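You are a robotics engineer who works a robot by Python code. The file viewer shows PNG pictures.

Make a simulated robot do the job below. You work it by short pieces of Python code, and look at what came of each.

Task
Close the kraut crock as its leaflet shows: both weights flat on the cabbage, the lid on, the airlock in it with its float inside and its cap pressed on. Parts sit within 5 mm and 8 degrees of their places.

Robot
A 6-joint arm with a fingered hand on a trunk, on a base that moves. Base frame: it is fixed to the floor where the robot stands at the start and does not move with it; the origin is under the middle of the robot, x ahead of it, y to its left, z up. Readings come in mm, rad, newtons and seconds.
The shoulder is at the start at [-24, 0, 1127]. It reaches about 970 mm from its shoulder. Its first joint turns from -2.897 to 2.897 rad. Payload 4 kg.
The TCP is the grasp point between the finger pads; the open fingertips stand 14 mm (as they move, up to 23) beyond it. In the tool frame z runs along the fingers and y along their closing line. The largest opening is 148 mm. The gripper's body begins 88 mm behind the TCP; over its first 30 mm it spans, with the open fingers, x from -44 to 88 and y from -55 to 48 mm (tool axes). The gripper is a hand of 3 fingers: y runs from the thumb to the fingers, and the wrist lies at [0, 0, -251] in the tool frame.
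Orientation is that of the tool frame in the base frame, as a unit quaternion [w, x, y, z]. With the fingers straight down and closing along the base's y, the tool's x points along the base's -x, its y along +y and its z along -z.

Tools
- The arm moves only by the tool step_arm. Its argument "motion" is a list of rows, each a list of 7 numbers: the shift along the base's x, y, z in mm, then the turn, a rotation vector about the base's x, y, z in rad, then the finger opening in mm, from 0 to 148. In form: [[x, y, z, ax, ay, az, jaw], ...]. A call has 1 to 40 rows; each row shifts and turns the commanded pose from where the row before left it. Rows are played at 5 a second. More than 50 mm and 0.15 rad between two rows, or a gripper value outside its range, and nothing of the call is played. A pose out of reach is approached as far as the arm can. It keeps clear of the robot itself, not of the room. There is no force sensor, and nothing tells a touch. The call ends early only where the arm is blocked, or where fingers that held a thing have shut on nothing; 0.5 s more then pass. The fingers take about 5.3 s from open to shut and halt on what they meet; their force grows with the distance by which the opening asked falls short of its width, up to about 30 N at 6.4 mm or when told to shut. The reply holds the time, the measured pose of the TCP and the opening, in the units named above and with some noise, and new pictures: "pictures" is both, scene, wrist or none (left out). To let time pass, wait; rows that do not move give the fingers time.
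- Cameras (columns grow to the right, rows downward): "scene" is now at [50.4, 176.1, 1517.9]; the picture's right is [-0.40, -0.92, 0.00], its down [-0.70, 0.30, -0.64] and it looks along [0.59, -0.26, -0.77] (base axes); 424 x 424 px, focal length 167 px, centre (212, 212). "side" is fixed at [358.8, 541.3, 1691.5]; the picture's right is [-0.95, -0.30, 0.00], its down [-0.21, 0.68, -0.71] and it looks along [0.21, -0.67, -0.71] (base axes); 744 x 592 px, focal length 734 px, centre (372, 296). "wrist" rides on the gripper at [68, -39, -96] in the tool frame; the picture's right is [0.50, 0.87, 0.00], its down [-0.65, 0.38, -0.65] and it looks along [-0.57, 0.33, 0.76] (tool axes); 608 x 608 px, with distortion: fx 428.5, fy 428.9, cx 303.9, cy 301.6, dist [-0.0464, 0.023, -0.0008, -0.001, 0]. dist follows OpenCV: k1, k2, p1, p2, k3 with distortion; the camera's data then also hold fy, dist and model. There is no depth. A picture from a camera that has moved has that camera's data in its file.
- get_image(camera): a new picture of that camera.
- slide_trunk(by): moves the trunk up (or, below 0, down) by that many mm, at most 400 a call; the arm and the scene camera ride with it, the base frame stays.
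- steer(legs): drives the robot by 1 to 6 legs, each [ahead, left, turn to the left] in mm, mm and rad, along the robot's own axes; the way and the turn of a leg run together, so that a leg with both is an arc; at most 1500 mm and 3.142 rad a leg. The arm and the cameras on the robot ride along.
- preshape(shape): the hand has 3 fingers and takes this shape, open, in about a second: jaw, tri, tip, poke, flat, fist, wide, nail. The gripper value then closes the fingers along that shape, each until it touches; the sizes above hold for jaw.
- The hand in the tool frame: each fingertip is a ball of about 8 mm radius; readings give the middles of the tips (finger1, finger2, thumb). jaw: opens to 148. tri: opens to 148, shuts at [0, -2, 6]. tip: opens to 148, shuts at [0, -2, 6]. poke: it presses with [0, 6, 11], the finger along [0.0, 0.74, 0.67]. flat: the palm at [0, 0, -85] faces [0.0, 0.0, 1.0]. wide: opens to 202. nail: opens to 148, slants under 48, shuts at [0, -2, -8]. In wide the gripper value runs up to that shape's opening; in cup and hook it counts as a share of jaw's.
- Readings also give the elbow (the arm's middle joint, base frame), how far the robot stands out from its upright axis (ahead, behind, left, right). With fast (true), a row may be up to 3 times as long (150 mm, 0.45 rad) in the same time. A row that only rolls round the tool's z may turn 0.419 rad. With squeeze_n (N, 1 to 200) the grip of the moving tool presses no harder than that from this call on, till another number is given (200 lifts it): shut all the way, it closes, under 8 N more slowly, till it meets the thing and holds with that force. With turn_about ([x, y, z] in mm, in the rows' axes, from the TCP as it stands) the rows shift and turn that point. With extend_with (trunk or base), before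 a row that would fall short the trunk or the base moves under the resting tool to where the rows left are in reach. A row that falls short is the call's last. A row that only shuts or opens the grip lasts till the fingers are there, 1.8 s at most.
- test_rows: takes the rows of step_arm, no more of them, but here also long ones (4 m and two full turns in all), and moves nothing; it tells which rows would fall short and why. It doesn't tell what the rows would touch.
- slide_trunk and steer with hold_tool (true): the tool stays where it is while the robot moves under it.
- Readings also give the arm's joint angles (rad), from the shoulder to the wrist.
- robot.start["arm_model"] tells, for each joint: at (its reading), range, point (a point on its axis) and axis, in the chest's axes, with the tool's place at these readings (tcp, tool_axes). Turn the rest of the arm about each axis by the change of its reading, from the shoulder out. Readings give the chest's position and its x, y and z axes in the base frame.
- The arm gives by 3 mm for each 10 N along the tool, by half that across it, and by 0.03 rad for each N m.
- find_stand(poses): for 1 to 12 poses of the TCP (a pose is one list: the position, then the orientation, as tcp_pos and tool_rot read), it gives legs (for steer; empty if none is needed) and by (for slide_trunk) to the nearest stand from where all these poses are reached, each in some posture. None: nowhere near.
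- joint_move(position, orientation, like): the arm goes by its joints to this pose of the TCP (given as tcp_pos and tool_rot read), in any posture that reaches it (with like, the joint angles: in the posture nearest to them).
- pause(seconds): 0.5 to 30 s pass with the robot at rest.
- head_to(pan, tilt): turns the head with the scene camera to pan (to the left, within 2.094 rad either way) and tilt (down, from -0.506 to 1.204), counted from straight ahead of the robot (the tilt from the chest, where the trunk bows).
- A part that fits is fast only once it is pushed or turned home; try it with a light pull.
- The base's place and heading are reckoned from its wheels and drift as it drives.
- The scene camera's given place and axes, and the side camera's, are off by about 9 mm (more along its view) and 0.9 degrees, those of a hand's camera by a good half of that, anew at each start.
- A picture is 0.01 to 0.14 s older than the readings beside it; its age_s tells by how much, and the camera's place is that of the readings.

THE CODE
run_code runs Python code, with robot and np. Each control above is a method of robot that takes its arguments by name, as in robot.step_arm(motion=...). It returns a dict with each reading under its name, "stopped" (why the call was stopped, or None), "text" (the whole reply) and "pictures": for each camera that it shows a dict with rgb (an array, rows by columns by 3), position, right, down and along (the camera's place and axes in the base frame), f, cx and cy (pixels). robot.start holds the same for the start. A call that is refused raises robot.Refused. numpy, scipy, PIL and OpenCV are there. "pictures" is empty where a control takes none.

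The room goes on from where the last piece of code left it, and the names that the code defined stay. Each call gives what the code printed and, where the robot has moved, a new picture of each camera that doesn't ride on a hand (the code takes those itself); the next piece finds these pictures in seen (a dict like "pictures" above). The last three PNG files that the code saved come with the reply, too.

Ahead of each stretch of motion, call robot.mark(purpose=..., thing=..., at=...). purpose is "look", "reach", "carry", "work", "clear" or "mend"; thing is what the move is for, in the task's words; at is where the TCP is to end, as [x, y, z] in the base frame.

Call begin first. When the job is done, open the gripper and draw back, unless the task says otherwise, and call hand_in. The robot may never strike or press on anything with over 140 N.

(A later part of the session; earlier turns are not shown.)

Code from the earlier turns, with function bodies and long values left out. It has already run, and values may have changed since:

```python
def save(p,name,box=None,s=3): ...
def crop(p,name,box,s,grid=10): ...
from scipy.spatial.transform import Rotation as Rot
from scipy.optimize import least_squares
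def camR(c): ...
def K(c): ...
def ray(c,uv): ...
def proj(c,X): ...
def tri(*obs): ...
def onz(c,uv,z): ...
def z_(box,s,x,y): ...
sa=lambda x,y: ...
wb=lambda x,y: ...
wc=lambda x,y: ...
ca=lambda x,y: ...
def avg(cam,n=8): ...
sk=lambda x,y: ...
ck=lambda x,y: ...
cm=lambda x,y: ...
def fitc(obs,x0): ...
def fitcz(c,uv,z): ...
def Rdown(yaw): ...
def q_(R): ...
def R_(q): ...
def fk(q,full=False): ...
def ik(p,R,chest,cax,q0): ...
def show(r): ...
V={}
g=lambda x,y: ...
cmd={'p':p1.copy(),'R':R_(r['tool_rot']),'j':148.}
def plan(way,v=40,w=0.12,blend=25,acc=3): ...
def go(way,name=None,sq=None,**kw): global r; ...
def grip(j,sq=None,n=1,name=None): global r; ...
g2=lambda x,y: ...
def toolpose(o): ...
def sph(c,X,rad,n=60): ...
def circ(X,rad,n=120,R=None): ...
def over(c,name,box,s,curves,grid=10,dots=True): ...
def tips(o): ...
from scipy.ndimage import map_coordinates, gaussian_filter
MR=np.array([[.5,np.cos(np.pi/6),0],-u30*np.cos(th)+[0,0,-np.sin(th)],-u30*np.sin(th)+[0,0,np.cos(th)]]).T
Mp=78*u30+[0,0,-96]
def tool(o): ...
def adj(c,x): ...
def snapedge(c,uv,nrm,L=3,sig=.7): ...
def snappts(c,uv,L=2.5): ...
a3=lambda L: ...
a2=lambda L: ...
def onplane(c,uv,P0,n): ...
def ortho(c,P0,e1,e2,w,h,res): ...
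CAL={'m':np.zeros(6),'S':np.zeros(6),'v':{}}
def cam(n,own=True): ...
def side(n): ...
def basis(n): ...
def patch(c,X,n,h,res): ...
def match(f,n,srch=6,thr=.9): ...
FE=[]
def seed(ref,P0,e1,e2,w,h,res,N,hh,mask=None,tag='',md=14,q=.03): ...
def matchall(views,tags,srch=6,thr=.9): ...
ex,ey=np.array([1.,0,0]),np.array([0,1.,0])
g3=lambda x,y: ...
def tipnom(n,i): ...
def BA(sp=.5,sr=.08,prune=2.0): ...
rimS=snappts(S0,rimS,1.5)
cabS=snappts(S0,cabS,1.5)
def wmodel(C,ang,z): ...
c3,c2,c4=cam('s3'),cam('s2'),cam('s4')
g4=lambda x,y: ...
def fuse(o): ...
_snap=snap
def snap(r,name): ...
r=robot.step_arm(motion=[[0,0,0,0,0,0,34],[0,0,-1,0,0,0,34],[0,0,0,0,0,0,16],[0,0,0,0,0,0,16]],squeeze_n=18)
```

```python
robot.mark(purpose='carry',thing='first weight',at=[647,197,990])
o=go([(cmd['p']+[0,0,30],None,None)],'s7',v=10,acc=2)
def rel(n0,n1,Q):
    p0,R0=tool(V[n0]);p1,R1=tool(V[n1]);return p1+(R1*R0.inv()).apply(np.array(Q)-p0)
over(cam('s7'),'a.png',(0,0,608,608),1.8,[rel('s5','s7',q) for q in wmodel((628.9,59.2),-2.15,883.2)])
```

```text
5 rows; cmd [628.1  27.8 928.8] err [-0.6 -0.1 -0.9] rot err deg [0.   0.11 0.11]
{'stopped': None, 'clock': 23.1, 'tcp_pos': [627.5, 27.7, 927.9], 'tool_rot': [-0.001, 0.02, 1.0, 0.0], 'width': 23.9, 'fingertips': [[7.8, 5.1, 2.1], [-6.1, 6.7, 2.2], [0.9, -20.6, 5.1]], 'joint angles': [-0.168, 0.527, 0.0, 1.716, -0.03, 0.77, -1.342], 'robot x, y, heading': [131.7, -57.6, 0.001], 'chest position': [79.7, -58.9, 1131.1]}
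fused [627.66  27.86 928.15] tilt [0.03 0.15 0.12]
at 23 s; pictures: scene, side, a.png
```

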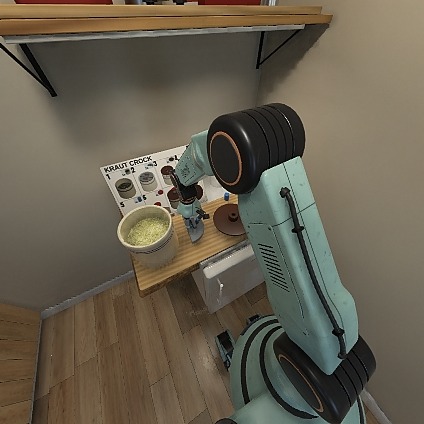

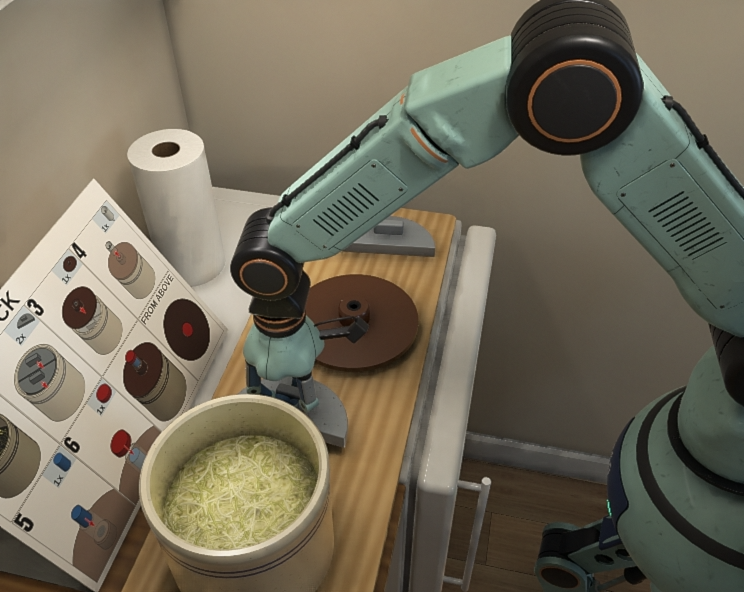

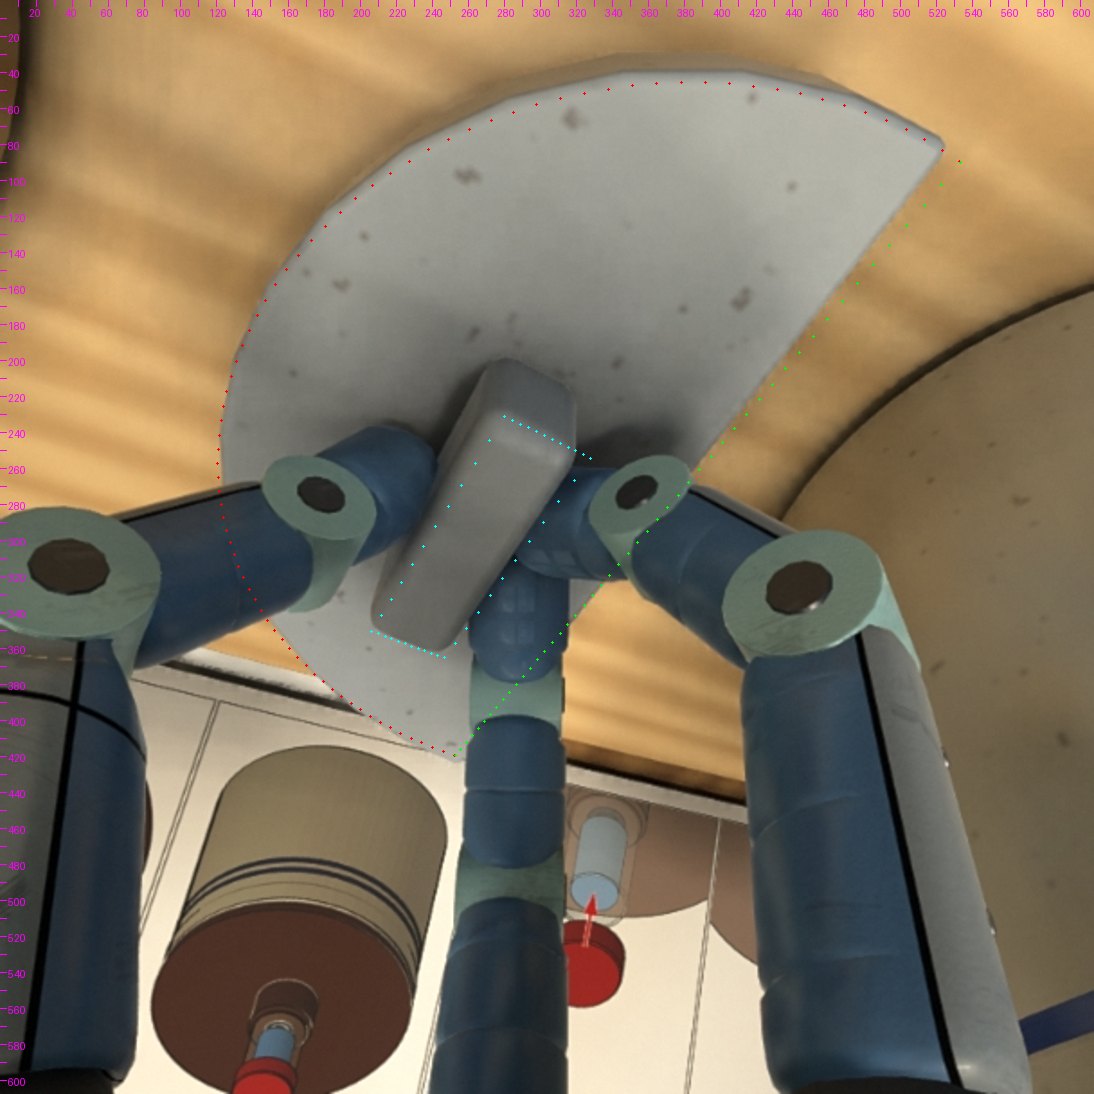

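```python
def tcam(n):
    c=dict(V[n]['wrist']);c['position']=Mp;c['right'],c['down'],c['along']=MR.T;return adj(c,CAL['m'])
for n,s,L in [('s7',1.8,[(321,494),(69,565)]),('s4',1.8,[(270,470),(20,562)]),('s3',1.6,[(222,412),(-5,498)]),('s2',1.6,[(117,377)])]:
    print(n,V[n]['r']['fingertips'][2],onplane(tcam(n),[(x/s-.5,y/s-.5) for x,y in L],np.array([9.,0,0]),ex))
print(onplane(tcam('s7'),[g4(162,575),g4(70,508),g4(70,636),g4(376,505),g4(262,487)],np.array([9.,0,0]),ex))
n1=np.array([.5,-.866,0]);r1=np.array([.866,.5,0])
for n,s,L in [('s7',1.8,[(636,492),(799,587)]),('s4',1.8,[(756,431),(920,560)]),('s3',1.6,[(681,380),(825,498)]),('s2',1.6,[(793,345),(924,497)]),('s1',1.6,[(910,306),(938,498)])]:
    Q=onplane(tcam(n),[(x/s-.5,y/s-.5) for x,y in L],9*n1,n1);print(n,Q@r1,Q[:,2])
matchall(['s7'],['leaf'],4,.85);BA(sp=.5,sr=.07,prune=1.5)
c7=cam('s7');c3=cam('s3');cS=cam('S')
b7=snappts(c7,[g4(*p) for p in[(790,500),(830,455),(880,408),(940,362),(1010,322),(1080,293)]],4)
b3=snappts(c3,[z_((400,100),2.2,*p) for p in[(135,262),(180,213),(240,163),(300,124),(370,92),(450,70)]],3)
for z in(861,863,865):
    Q=np.vstack([onz(c7,b7,z),onz(c3,b3,z)])[:,:2]
    for zz in(1015,1020,1025):
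        C=fitcz(cS,rimS,zz)[0];print(z,zz,C,np.linalg.norm(Q-C[:2],axis=1))
```

```text
s7 [0.9, -20.6, 5.1] [[  9.   -30.77 -14.81]
 [  9.   -50.92 -39.46]]
s4 [-0.2, -30.0, 5.6] [[  9.   -37.7  -14.28]
 [  9.   -54.64 -41.07]]
s3 [0.1, -32.6, 6.2] [[  9.   -40.22 -14.63]
 [  9.   -56.5  -41.85]]
s2 [0.0, -51.2, 6.2] [[  9.   -54.1  -16.29]]
[[  9.   -42.98 -36.65]
 [  9.   -53.96 -32.36]
 [  9.   -47.42 -47.21]
 [  9.   -23.55 -12.54]
 [  9.   -37.7  -17.91]]
s7 [27.2 43. ] [-12.2  -38.63]
s4 [44.42 54.35] [-10.72 -40.9 ]
s3 [45.74 54.97] [-10.93 -41.28]
s2 [60.76 62.98] [-14.14 -45.61]
s1 [74.61 63.95] [-16.6 -46.3]
s7 7; 
mount [ 7.4  -5.13 -2.48  0.01 -0.08  0.15] +- [0.3  0.34 0.54 0.12 0.12 0.14] 
side [ 4.71  6.74 -0.92  0.04 -0.19  0.38] +- [4.06 3.05 2.16 0.17 0.23 0.12] rt 8.59083328723159 tip rms 0.30450586187108286
s1 61 0.19 [ 0.04  0.03  0.15 -0.01  0.02  0.02]
s2 62 0.13 [-0.08 -0.1  -0.29  0.01 -0.03 -0.01]
s3 27 0.1 [-0.07  0.11  0.06  0.01  0.   -0.01]
s4 5 0.35 [ 0.19 -0.13 -0.29  0.   -0.   -0.01]
s7 7 0.27 [-0.09  0.1   0.37  0.    0.    0.01]
S 82 0.21 
861 1015 [618.42 194.64  87.92] [83.64 83.96 84.58 85.64 87.27 88.81 84.25 84.89 85.97 87.35 88.86 90.79]
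861 1020 [616.44 197.25  87.26] [86.53 86.51 86.69 87.24 88.31 89.33 86.82 87.05 87.62 88.51 89.49 90.83]
861 1025 [614.47 199.85  86.61] [89.45 89.1  88.87 88.93 89.47 89.97 89.43 89.28 89.36 89.78 90.24 90.99]
863 1015 [618.42 194.64  87.92] [84.91 85.42 86.13 87.17 88.68 90.06 85.54 86.24 87.3  88.59 89.96 91.67]
863 1020 [616.44 197.25  87.26] [87.79 87.95 88.23 88.78 89.76 90.62 88.1  88.39 88.96 89.78 90.63 91.76]
863 1025 [614.47 199.85  86.61] [90.69 90.53 90.4  90.47 90.93 91.29 90.69 90.62 90.7  91.06 91.4  91.96]
865 1015 [618.42 194.64  87.92] [86.21 86.88 87.67 88.7  90.11 91.32 86.84 87.59 88.63 89.84 91.07 92.57]
865 1020 [616.44 197.25  87.26] [89.06 89.4  89.77 90.31 91.2  91.92 89.38 89.74 90.29 91.05 91.77 92.7 ]
865 1025 [614.47 199.85  86.61] [91.94 91.96 91.93 92.02 92.4  92.63 91.96 91.95 92.04 92.35 92.57 92.95]
at 23 s; pictures: none, as the robot has not moved
```

```python
way=[((628,20,1030),Rdown(0),None),((630,45,1092),Rdown(15),None),((643,195,1092),Rdown(82),None)]
print(plan(way,v=28,w=.11)[1])
o=go(way,'s8',v=28,w=.11)
over(cam('s8'),'a.png',(0,0,608,608),1.8,[rel('s5','s8',q) for q in wmodel((628.9,59.2),-2.15,883.2)]+[circ((614.4,199.9,1025),86.6),circ((614.4,199.9,960),86.6)])
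```

```text
[[ 628.1    27.46  933.2 ]
 [ 628.08   26.5   945.72]
 [ 628.06   24.91  966.35]
 [ 628.06   23.12  993.58]
 [ 628.26   24.33 1020.97]
 [ 628.72   29.21 1047.8 ]
 [ 629.48   38.32 1070.06]
 [ 630.49   50.41 1084.49]
 [ 631.61   63.55 1091.36]
 [ 632.82   77.57 1092.  ]
 [ 634.05   91.68 1092.  ]
 [ 635.27  105.79 1092.  ]
 [ 636.49  119.9  1092.  ]
 [ 637.71  134.01 1092.  ]
 [ 638.94  148.12 1092.  ]
 [ 640.16  162.23 1092.  ]
 [ 641.36  176.02 1092.  ]
 [ 642.26  186.45 1092.  ]
 [ 642.81  192.78 1092.  ]
 [ 643.    195.   1092.  ]]
20 rows; cmd [ 643.  195. 1092.] err [-0.7  0.6 -0.4] rot err deg [ 0.17  0.15 -0.03]
{'stopped': None, 'clock': 27.6, 'tcp_pos': [642.3, 195.6, 1091.6], 'tool_rot': [0.0, -0.656, 0.755, 0.002], 'width': 23.2, 'fingertips': [[8.4, 4.7, 2.9], [-6.4, 5.0, 3.4], [0.9, -20.6, 5.1]], 'joint angles': [-0.466, 0.508, 0.0, 1.246, -0.058, 1.272, -2.522], 'robot x, y, heading': [131.7, -57.6, 0.001], 'chest position': [79.7, -58.8, 1131.1]}
fused [ 643.17  195.14 1091.29] tilt [ 0.16  0.15 -0.02]
at 28 s; pictures: scene, side, a.png
```

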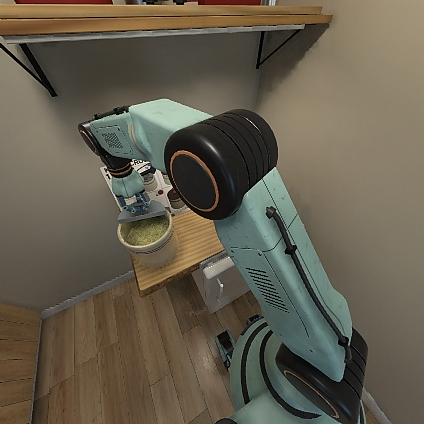

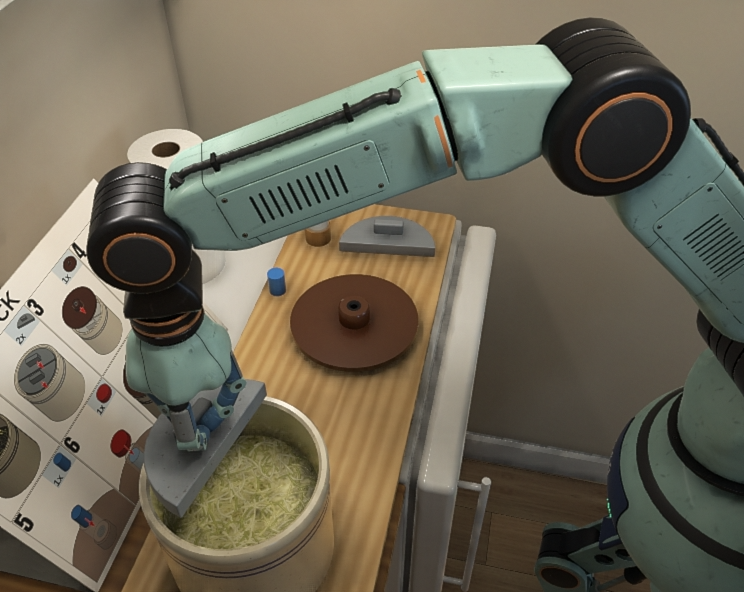

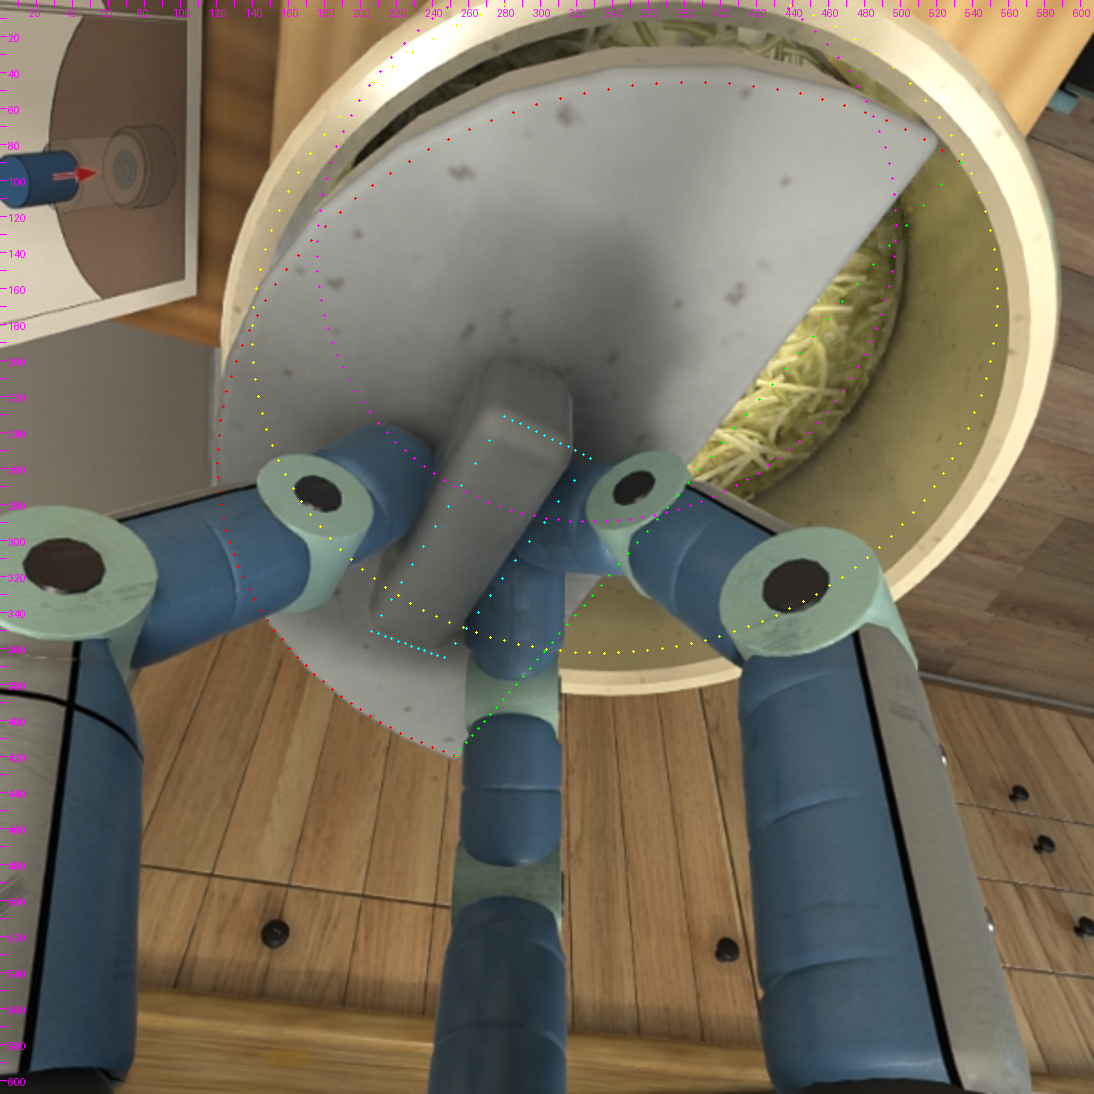

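```python
matchall(['s8'],['leaf'],7,.85);BA(sp=.5,sr=.07,prune=1.5)
c8=cam('s8');cS=cam('S')
rim8=np.vstack([snappts(c8,[g4(*p) for p in L],3) for L in([(360,160),(410,103),(480,50),(560,15),(650,2),(740,8),(820,40),(885,85)],[(960,175),(992,250),(1008,340),(996,425),(960,495),(905,560)],[(720,660),(660,674),(580,677)])])
out8=np.vstack([snappts(c8,[g4(*p) for p in L],3) for L in([(222,330),(235,245),(272,165),(335,88),(420,20)],[(950,68),(1010,150),(1047,240),(1057,340),(1042,430),(1000,510),(940,575)],[(720,681),(660,691),(580,694)])])
cab8=snappts(c8,[g4(*p) for p in[(905,220),(902,290),(880,360),(840,425),(780,480)]],3)
print(fitc([(c8,rim8),(cS,rimS)],[614,200,1025,87]))
for z in(1015,1020,1025,1030):print(z,fitcz(c8,rim8,z),fitcz(c8,out8,z),fitcz(cS,rimS,z))
crop(V['s8']['side'],'a.png',(120,350,340,570),5)
```

```text
s8 3; 
mount [ 7.37 -4.6  -3.44  0.2  -0.03  0.06] +- [0.26 0.32 0.48 0.11 0.1  0.12] 
side [ 6.19  7.09 -1.08  0.08 -0.23  0.23] +- [3.79 2.75 1.99 0.15 0.22 0.12] rt 8.513368310234942 tip rms 0.34499662639299067
s1 61 0.19 [-0.03  0.41  0.1  -0.09  0.02  0.01]
s2 62 0.12 [ 0.05  0.02 -0.3  -0.01  0.   -0.01]
s3 27 0.11 [ 0.37 -0.16 -0.02  0.03  0.03 -0.  ]
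s4 5 0.36 [ 0.43 -0.52 -0.4   0.02  0.03 -0.03]
s7 7 0.26 [ 0.2  -0.2   0.36  0.03  0.03 -0.  ]
s8 3 0.03 [-0.63 -0.66 -0.73  0.09 -0.1   0.01]
S 82 0.21 
(array([ 611.38,  201.51, 1029.02,   86.44]), np.float64(0.9160545252463798))
1015 (array([606.42, 209.37,  94.5 ]), np.float64(1.1885492836680684)) (array([605.23, 211.19, 106.16]), np.float64(1.2567468073548904)) (array([616.91, 194.5 ,  87.91]), np.float64(0.3538047582194503))
1020 (array([608.24, 206.59,  91.75]), np.float64(1.1539376355104178)) (array([607.08, 208.35, 103.06]), np.float64(1.2201491845914487)) (array([614.93, 197.11,  87.25]), np.float64(0.3511732991625686))
1025 (array([610.06, 203.8 ,  89.  ]), np.float64(1.1193259873527548)) (array([608.94, 205.51,  99.97]), np.float64(1.1835515618280266)) (array([612.96, 199.72,  86.6 ]), np.float64(0.348541840105672))
1030 (array([611.88, 201.02,  86.25]), np.float64(1.0847143391950973)) (array([610.79, 202.68,  96.88]), np.float64(1.146953939064601)) (array([610.98, 202.32,  85.95]), np.float64(0.345910381048774))
at 28 s; pictures: a.png
```

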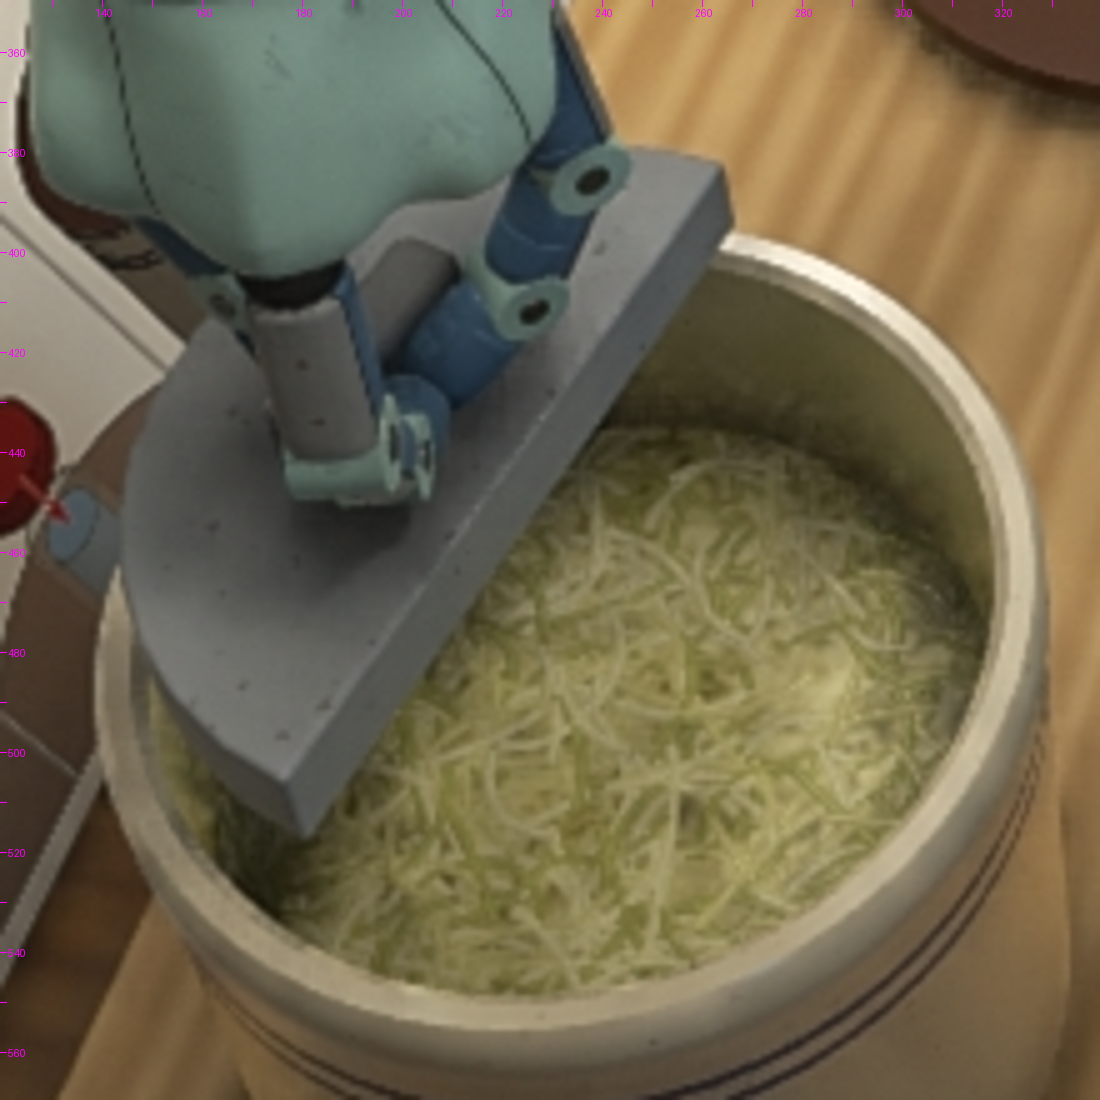

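```python
for nm,c,uv in(('in8',c8,rim8),('out8',c8,out8),('S',cS,rimS)):
    p=fitcz(c,uv,1029)[0];Q=onz(c,uv,1029)[:,:2]-p[:2]
    print(nm,p);print(np.degrees(np.arctan2(Q[:,1],Q[:,0])).round());print(np.linalg.norm(Q,axis=1)-p[2])
def blob(c,uv,h=5):
    x,y=np.round(uv).astype(int);I=gaussian_filter(c['rgb'].astype(float).mean(2),.7)[y-h:y+h+1,x-h:x+h+1]
    w=np.clip(np.median(I)-I-.35*(np.median(I)-I.min()),0,None);Y,X=np.mgrid[y-h:y+h+1,x-h:x+h+1];return np.array([(w*X).sum(),(w*Y).sum()])/w.sum()
c5=cam('s5')
sp5=[(590,133),(482,188),(773,116),(808,203),(754,313),(695,322),(349,297),(374,247),(298,383),(383,710),(451,739)]
sp8=[(567,114),(461,173),(746,92),(786,181),(736,293),(678,304),(335,284),(358,234),(288,372),(381,713),(450,741)]
X5=onz(c5,[blob(c5,g4(*p),7 if i<9 else 4) for i,p in enumerate(sp5)],883.2);u8=np.array([blob(c8,g4(*p),7 if i<9 else 4) for i,p in enumerate(sp8)])
arc5=snappts(c5,[g4(*p) for p in[(270,640),(330,690),(400,732)]],3);arc5=np.vstack([arc5,snappts(c5,[g4(*p) for p in[(223,450),(240,375),(275,297),(380,192),(480,135),(600,98),(720,88),(840,107),(925,142)]],3)])
print(fitcz(c5,arc5,883.2));Cw=np.r_[fitcz(c5,arc5,883.2)[0][:2],883.2]
cor5=onz(c5,[g4(963,165),g4(453,757)],883.2)
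X8=rel('s5','s8',X5);piv=tool(V['s8'])[0]
mv=lambda x,Q:piv+x[:3]+Rot.from_rotvec(np.radians(x[3:])).apply(Q-piv)
rs=least_squares(lambda x:(proj(c8,mv(x,X8))-u8).ravel(),np.zeros(6));print(rs.x,rs.fun.std())
print('arc centre now',mv(rs.x,rel('s5','s8',Cw)));cor=mv(rs.x,rel('s5','s8',cor5));print(cor)
print(proj(cS,cor),z_((120,350),5,724,163),z_((120,350),5,286,783))
print(onz(cS,z_((120,350),5,724,163),cor[0,2]),onz(cS,z_((120,350),5,286,783),cor[1,2]))
```

```text
in8 [611.52 201.58  86.8 ]
[ -27.  -36.  -46.  -56.  -66.  -76.  -86.  -96. -113. -125. -140. -155. -169.  176.  134.  122.  105.]
[-2.64 -1.28  1.27  1.45  1.48  1.72 -0.14 -0.76 -0.91 -0.93 -0.18  0.13  0.09  0.02 -0.13  0.15  0.66]
out8 [610.42 203.25  97.5 ]
[   4.   -8.  -19.  -31.  -42. -101. -113. -126. -141. -155. -169.  177.  133.  121.  106.]
[ 0.11  0.25  0.52  0.49  0.63 -1.51 -1.59 -0.97 -0.59  1.67  2.79  0.63 -0.83 -0.82 -0.77]
S [611.38 201.8   86.08]
[  31.    6.  -20.  -48.  -75.  -99. -125. -157.  178.  156.  131.  108.   85.   59.]
[-0.01  0.23 -0.22  0.29  0.25  0.08 -0.32 -0.58 -0.11  0.56  0.65 -0.16 -0.33 -0.32]
(array([629.51,  60.46,  81.11]), np.float64(0.44648333794758127))
[ 4.01 -1.72 -1.5   1.75  1.52  1.24] 0.7668812508351037
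arc centre now [ 615.3   198.74 1073.92]
[[ 609.3   117.78 1071.42]
 [ 629.02  278.03 1076.11]]
[[265.24 382.55]
 [174.89 506.33]] (264.3, 382.1) (176.7, 506.1)
[ 610.5   117.52 1071.42] [ 627.54  277.32 1076.11]
at 28 s; pictures: none, as the robot has not moved
```

```python
CK=np.array([611.5,201.9])
def zon(c,uv,C,rad):
    return np.array([least_squares(lambda z:np.linalg.norm(onz(c,u,z[0])[:2]-C)-rad,[965.]).x[0] for u in uv])
print(zon(c8,cab8,CK,86),zon(cS,cabS,CK,86))
dR=Rot.from_rotvec(np.radians([-1.7,-1.5,0]));Rn=dR*cmd['R']
off=dR.apply(mv(rs.x,rel('s5','s8',Cw))-piv);print(off)
tx=CK-off[:2];print(tx)
o=go([((*tx,1076),Rn,None,8),((*tx,1012),None,None,16)],'s9',acc=2)
def wcur(n,x=rs.x):return [rel('s8',n,mv(x,rel('s5','s8',q))) for q in wmodel(Cw[:2],-2.15,883.2)]
over(cam('s9'),'a.png',(0,0,608,608),1.8,wcur('s9')+[circ((*CK,1029),86),circ((*CK,964),86)])
over(side('s9'),'b.png',(120,350,340,570),5,wcur('s9')+[circ((*CK,1029),86),circ((*CK,964),86)])
```

```text
[970.59 965.21 964.51 964.27 963.69] [960.83 970.59 965.16 965.26 964.78 963.94 963.04 965.23]
[-27.41   3.07 -18.2 ]
[638.91 198.83]
9 rows; cmd [ 638.91  198.83 1012.  ] err [-0.01 -1.73 -2.3 ] rot err deg [-0.12 -0.08 -0.11]
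{'stopped': None, 'clock': 30.4, 'tcp_pos': [638.9, 197.1, 1009.7], 'tool_rot': [0.0, -0.655, 0.755, -0.021], 'width': 23.2, 'fingertips': [[8.4, 4.7, 2.9], [-6.4, 5.0, 3.4], [0.9, -20.6, 5.1]], 'joint angles': [-0.483, 0.562, 0.0, 1.398, -0.115, 1.059, -2.464], 'robot x, y, heading': [131.7, -57.6, 0.001], 'chest position': [79.7, -58.9, 1131.1]}
fused [ 638.98  196.86 1010.5 ] tilt [-0.1  -0.09 -0.12]
at 30 s; pictures: scene, side, a.png, b.png
```

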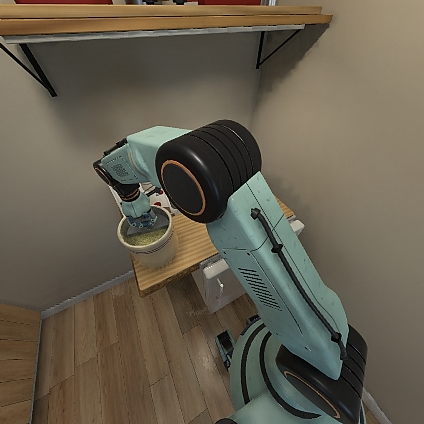

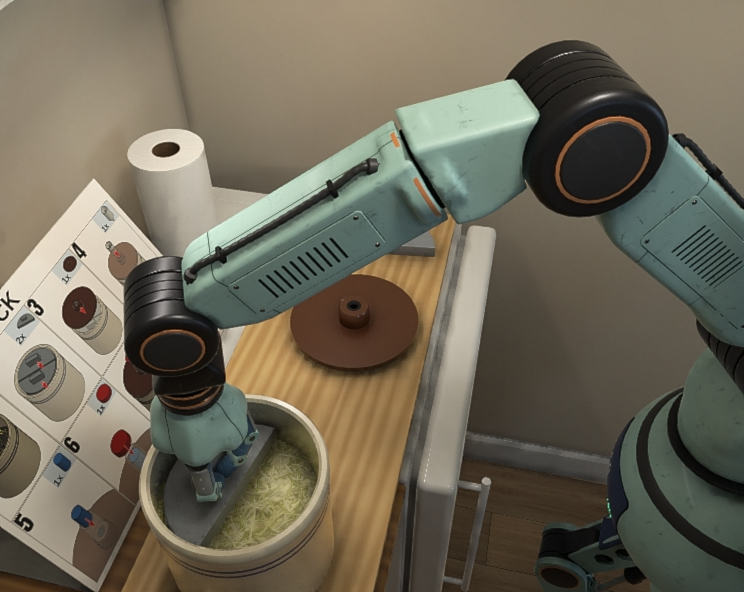

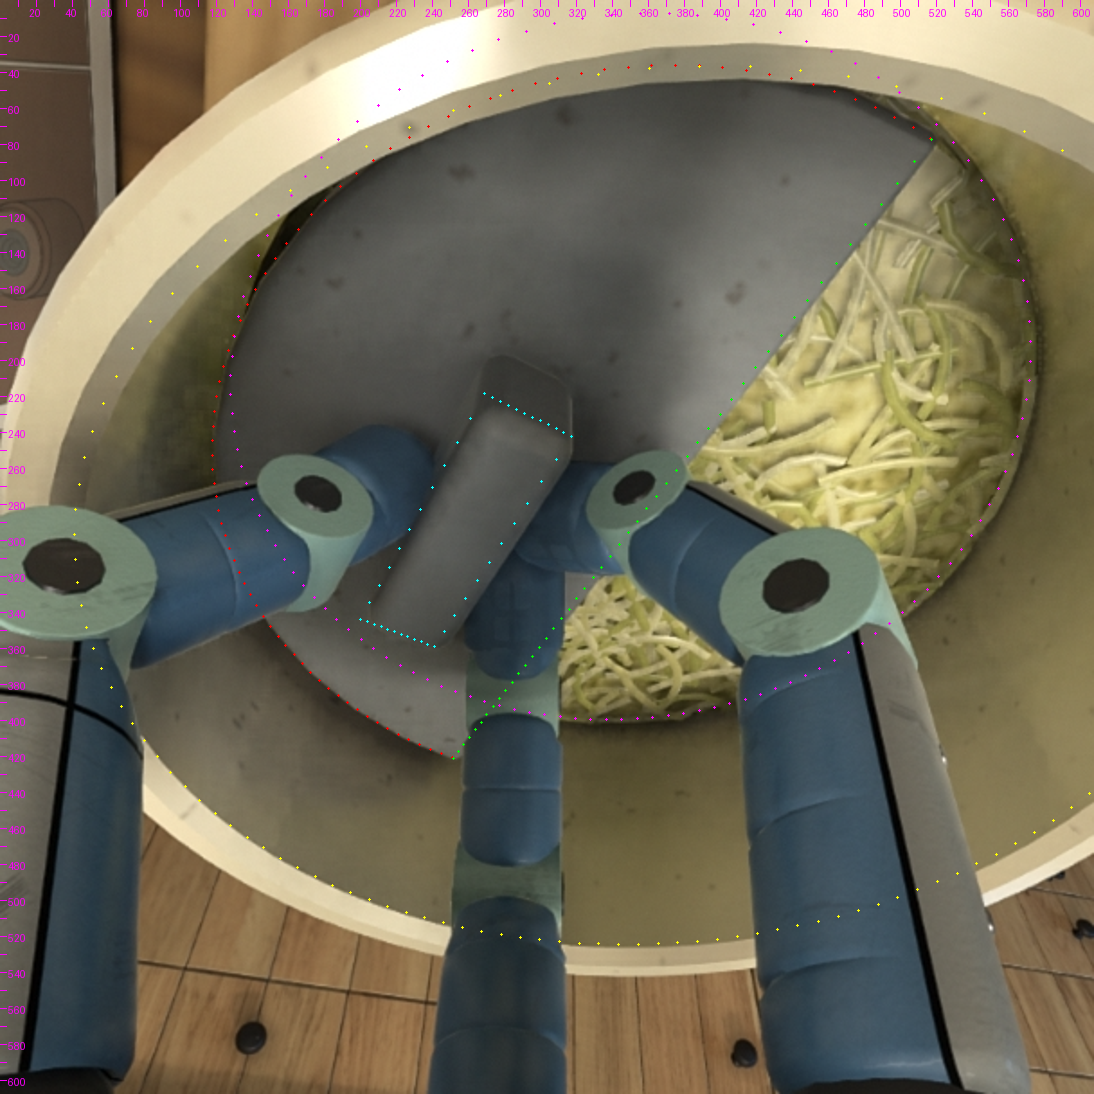

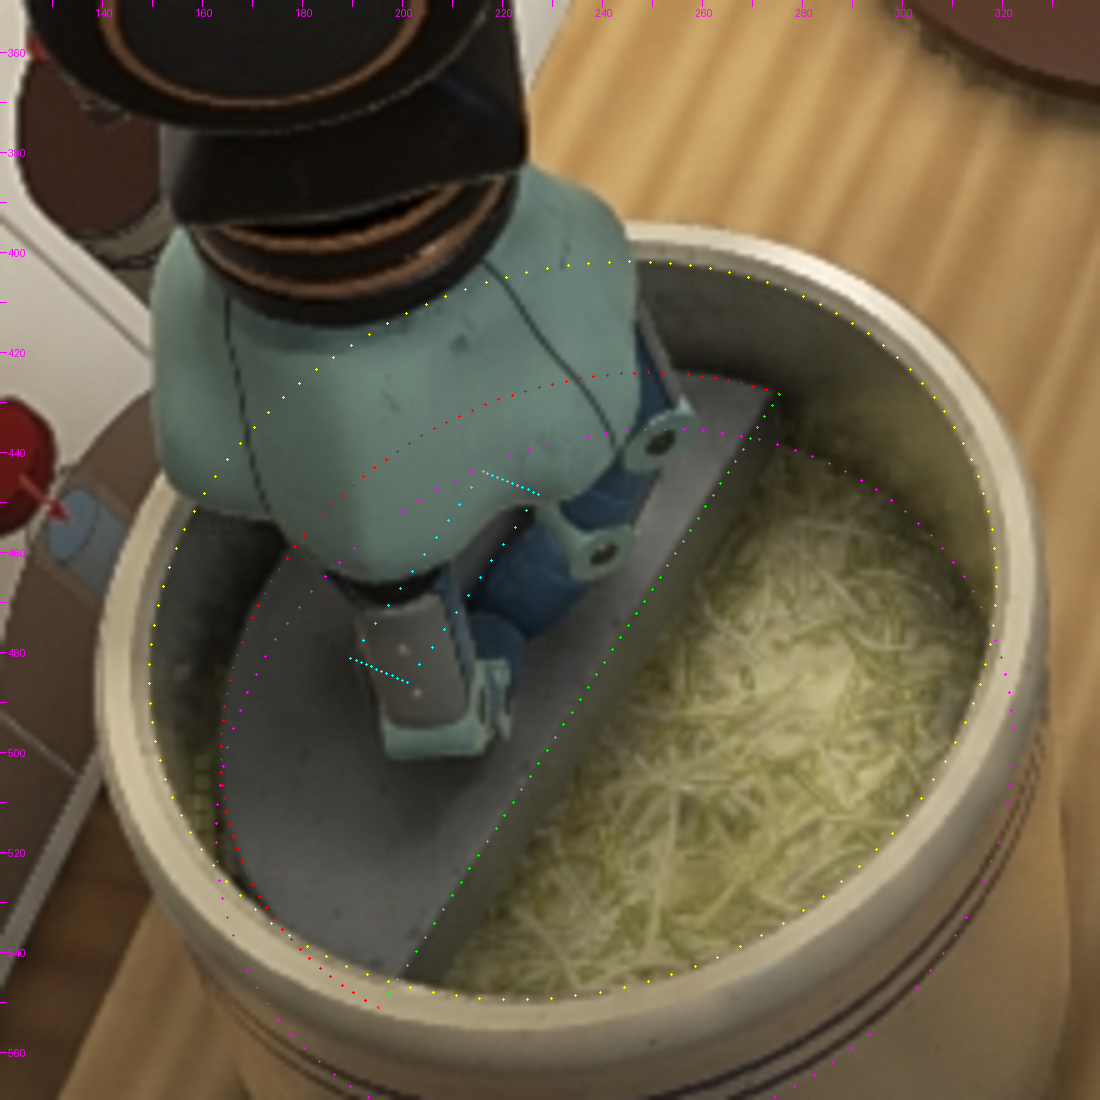

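```python
c9=cam('s9')
rim9=np.vstack([snappts(c9,[g4(*p) for p in L],3) for L in([(88,450),(118,380),(180,297),(290,207),(400,148),(500,113),(620,88),(740,79),(860,90),(980,118),(1080,167)],[(1080,813),(1000,868)],[(740,941),(660,948),(580,945)],[(435,928),(330,888),(240,832),(160,755)])])
top9=snappts(c9,[g4(*p) for p in [(48,460),(80,375),(150,280),(260,190),(380,125),(500,80),(620,53),(760,44),(880,57),(1000,88),(1085,130)]],3)
for z in(1024,1026,1028,1030):print(z,fitcz(c9,rim9,z),fitcz(c9,top9,z+2.5),fitcz(cS,rimS,z))
print(fitc([(c9,rim9),(cS,rimS)],[614,200,1025,87]))
print('weight centre',rel('s8','s9',mv(rs.x,rel('s5','s8',Cw))))
cab9=np.vstack([snappts(c9,[g4(*p) for p in L],3) for L in([(985,195),(1020,260),(1037,350),(1025,440),(990,520),(925,600)],[(730,712),(650,722),(575,721)])])
for z in(962,964,966):print(z,fitcz(c9,cab9,z))
```

```text
1024 (array([606.63, 208.11,  92.13]), np.float64(0.38850039876427117)) (array([604.81, 212.35,  99.46]), np.float64(0.2868719539560873)) (array([613.35, 199.19,  86.73]), np.float64(0.34906813191706265))
1026 (array([607.9 , 206.03,  89.97]), np.float64(0.3793828797544161)) (array([606.16, 210.11,  97.05]), np.float64(0.2799360318721883)) (array([612.56, 200.24,  86.47]), np.float64(0.34801554829428427))
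1028 (array([609.17, 203.95,  87.8 ]), np.float64(0.37026536074458244)) (array([607.51, 207.86,  94.65]), np.float64(0.2730001097882655)) (array([611.77, 201.28,  86.21]), np.float64(0.3469629646715373))
1030 (array([610.43, 201.87,  85.64]), np.float64(0.36114784173474745)) (array([608.86, 205.62,  92.24]), np.float64(0.2660641877043467)) (array([610.98, 202.32,  85.95]), np.float64(0.345910381048774))
(array([ 610.67,  202.17, 1029.85,   85.83]), np.float64(0.4354962059679572))
weight centre [611.66 199.89 992.17]
962 (array([608.27, 204.07,  87.07]), np.float64(0.3689170300744581))
964 (array([608.98, 202.92,  85.88]), np.float64(0.36390527313342796))
966 (array([609.69, 201.77,  84.7 ]), np.float64(0.3588935161923976))
at 30 s; pictures: none, as the robot has not moved
```

```python
CK=np.array([610.4,202.3])
o=go([(cmd['p']+[-.7,2.4,-5],None,None),(cmd['p']+[-.7,2.4,-11.5],None,None)],'s10',v=4,acc=1)
robot.mark(purpose='clear',thing='first weight',at=[635,195,1085])
o=grip(35,n=1,name='s11')
def wflat(ang,C=None,z=982.2):return wmodel(CK if C is None else C,ang,z)
over(cam('s11'),'a.png',(0,0,608,608),1.8,wflat(83.3)+[circ((*CK,1030),86),circ((*CK,964),86)])
over(side('s11'),'b.png',(120,350,340,570),5,wflat(83.3)+[circ((*CK,1030),86),circ((*CK,964),86)])
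```

```text
5 rows; cmd [ 638.21  201.23 1000.5 ] err [-0.81 -1.23  4.9 ] rot err deg [-0.05 -0.33 -0.11]
{'stopped': None, 'clock': 31.7, 'tcp_pos': [637.4, 200.0, 1005.4], 'tool_rot': [0.002, -0.655, 0.755, -0.022], 'width': 24.0, 'fingertips': [[8.4, 4.7, 2.9], [-6.0, 5.0, 2.1], [-0.1, -21.9, 4.0]], 'joint angles': [-0.489, 0.569, 0.0, 1.401, -0.12, 1.044, -2.452], 'robot x, y, heading': [131.7, -57.7, 0.001], 'chest position': [78.3, -60.6, 1130.6]}
fused [ 637.27  199.97 1005.45] tilt [-0.05 -0.4  -0.14]
{'stopped': None, 'clock': 34.2, 'tcp_pos': [637.7, 201.3, 1004.5], 'tool_rot': [0.003, -0.656, 0.755, -0.023], 'width': 34.7, 'fingertips': [[12.5, 7.5, 2.7], [-9.6, 7.0, 2.5], [-0.1, -25.0, 3.5]], 'joint angles': [-0.49, 0.571, 0.0, 1.401, -0.122, 1.038, -2.452], 'robot x, y, heading': [131.7, -57.6, 0.003], 'chest position': [78.0, -60.2, 1130.5]}
fused [ 638.51  200.93 1003.68] tilt [-0.06 -0.5  -0.05]
at 35 s; pictures: scene, side, a.png, b.png
```

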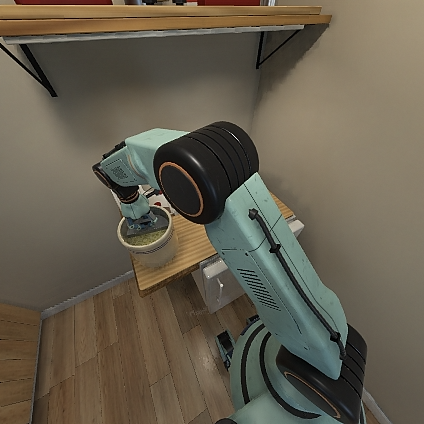

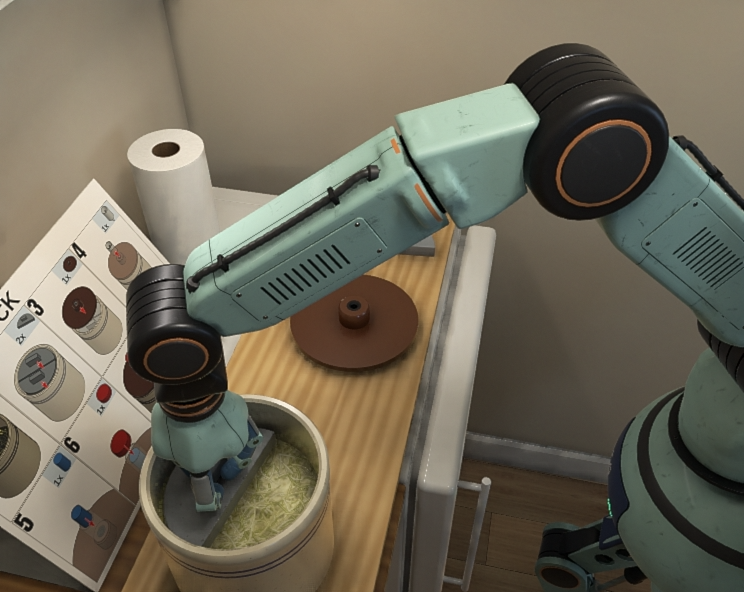

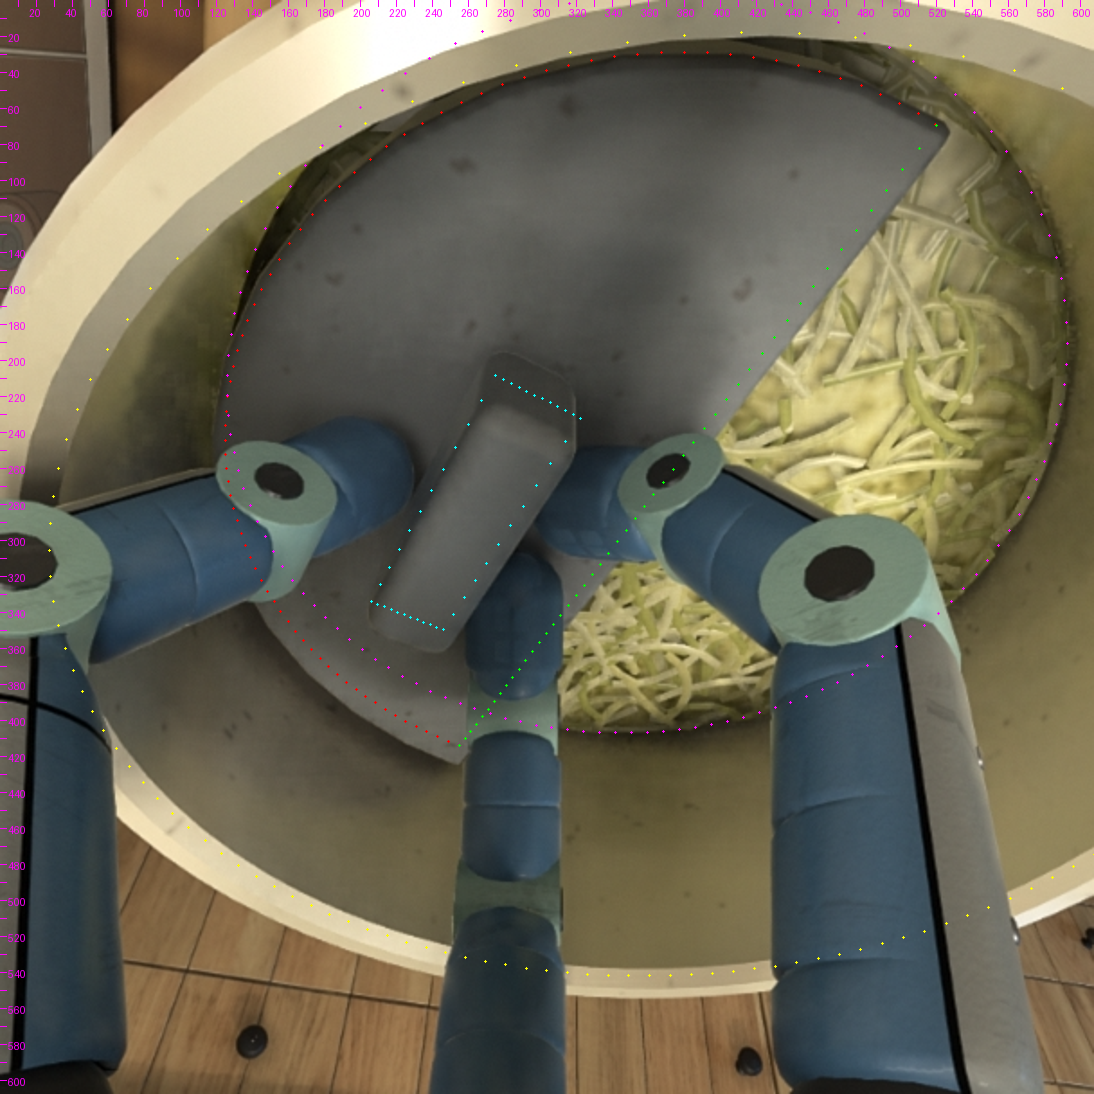

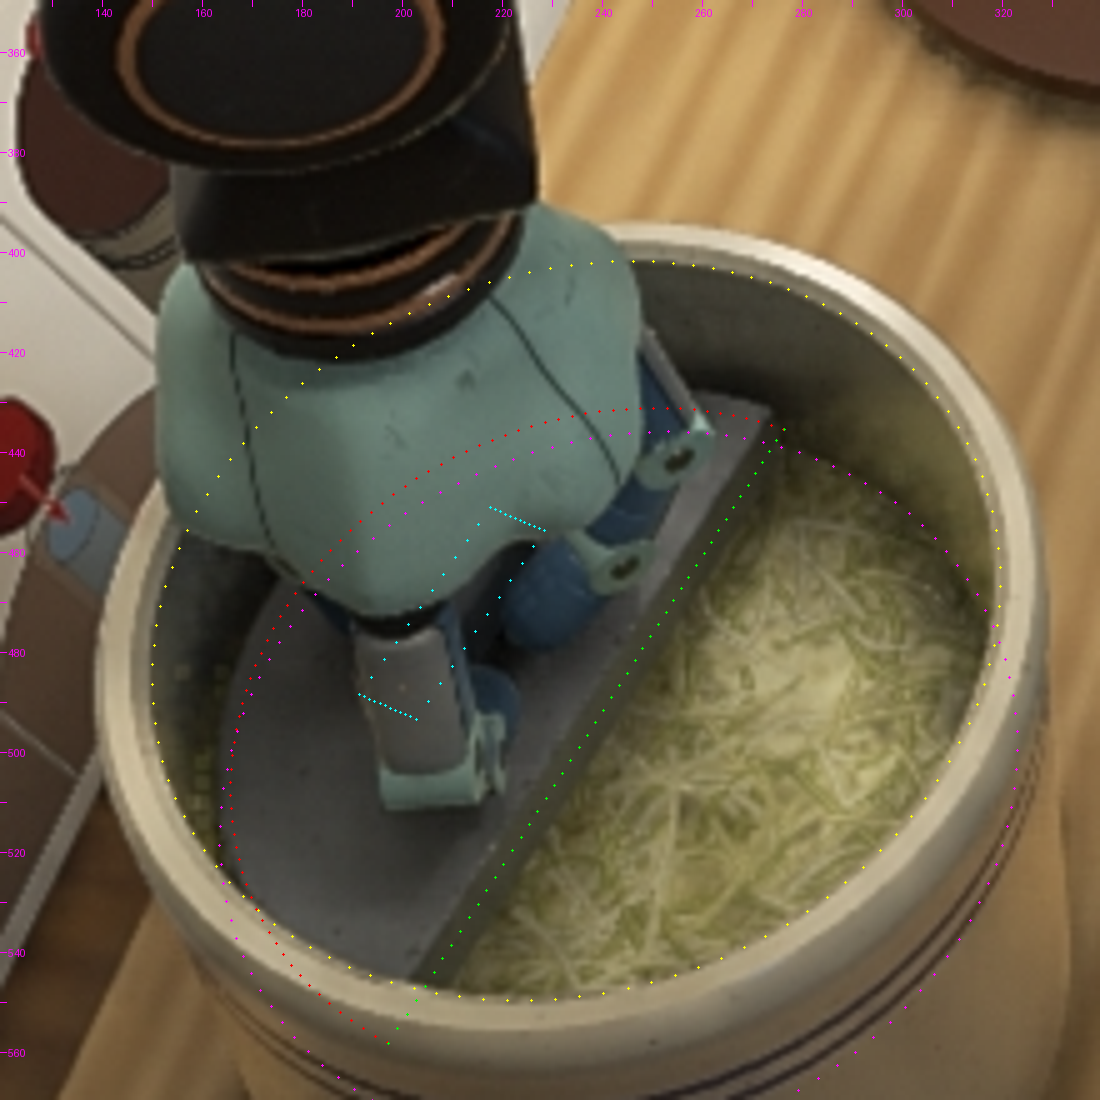

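```python
r=robot.step_arm(motion=[[0,0,2,0,0,0,42],[-.5,0,2,0,0,0,46],[0,0,0,0,0,0,46]]);cmd['p']+=[-.5,0,4];cmd['j']=46;show(r)
o=snap(r,'s12')
over(cam('s12'),'a.png',(0,0,608,608),1.8,wflat(83.3,z=986.5)+[circ((*CK,1030),86),circ((*CK,964),86)])
```

```text
{'stopped': None, 'clock': 36.3, 'tcp_pos': [636.7, 200.2, 1009.5], 'tool_rot': [0.003, -0.656, 0.755, -0.019], 'width': 60.7, 'fingertips': [[34.3, 19.8, 6.6], [-31.7, 17.9, 5.4], [-0.7, -39.7, 6.5]], 'joint angles': [-0.489, 0.565, 0.0, 1.396, -0.113, 1.052, -2.457], 'robot x, y, heading': [131.7, -57.7, 0.001], 'chest position': [77.9, -60.4, 1130.5]}
fused [ 637.31  200.79 1009.65] tilt [ 0.3  -0.14 -0.02]
at 38 s; pictures: scene, side, a.png
```

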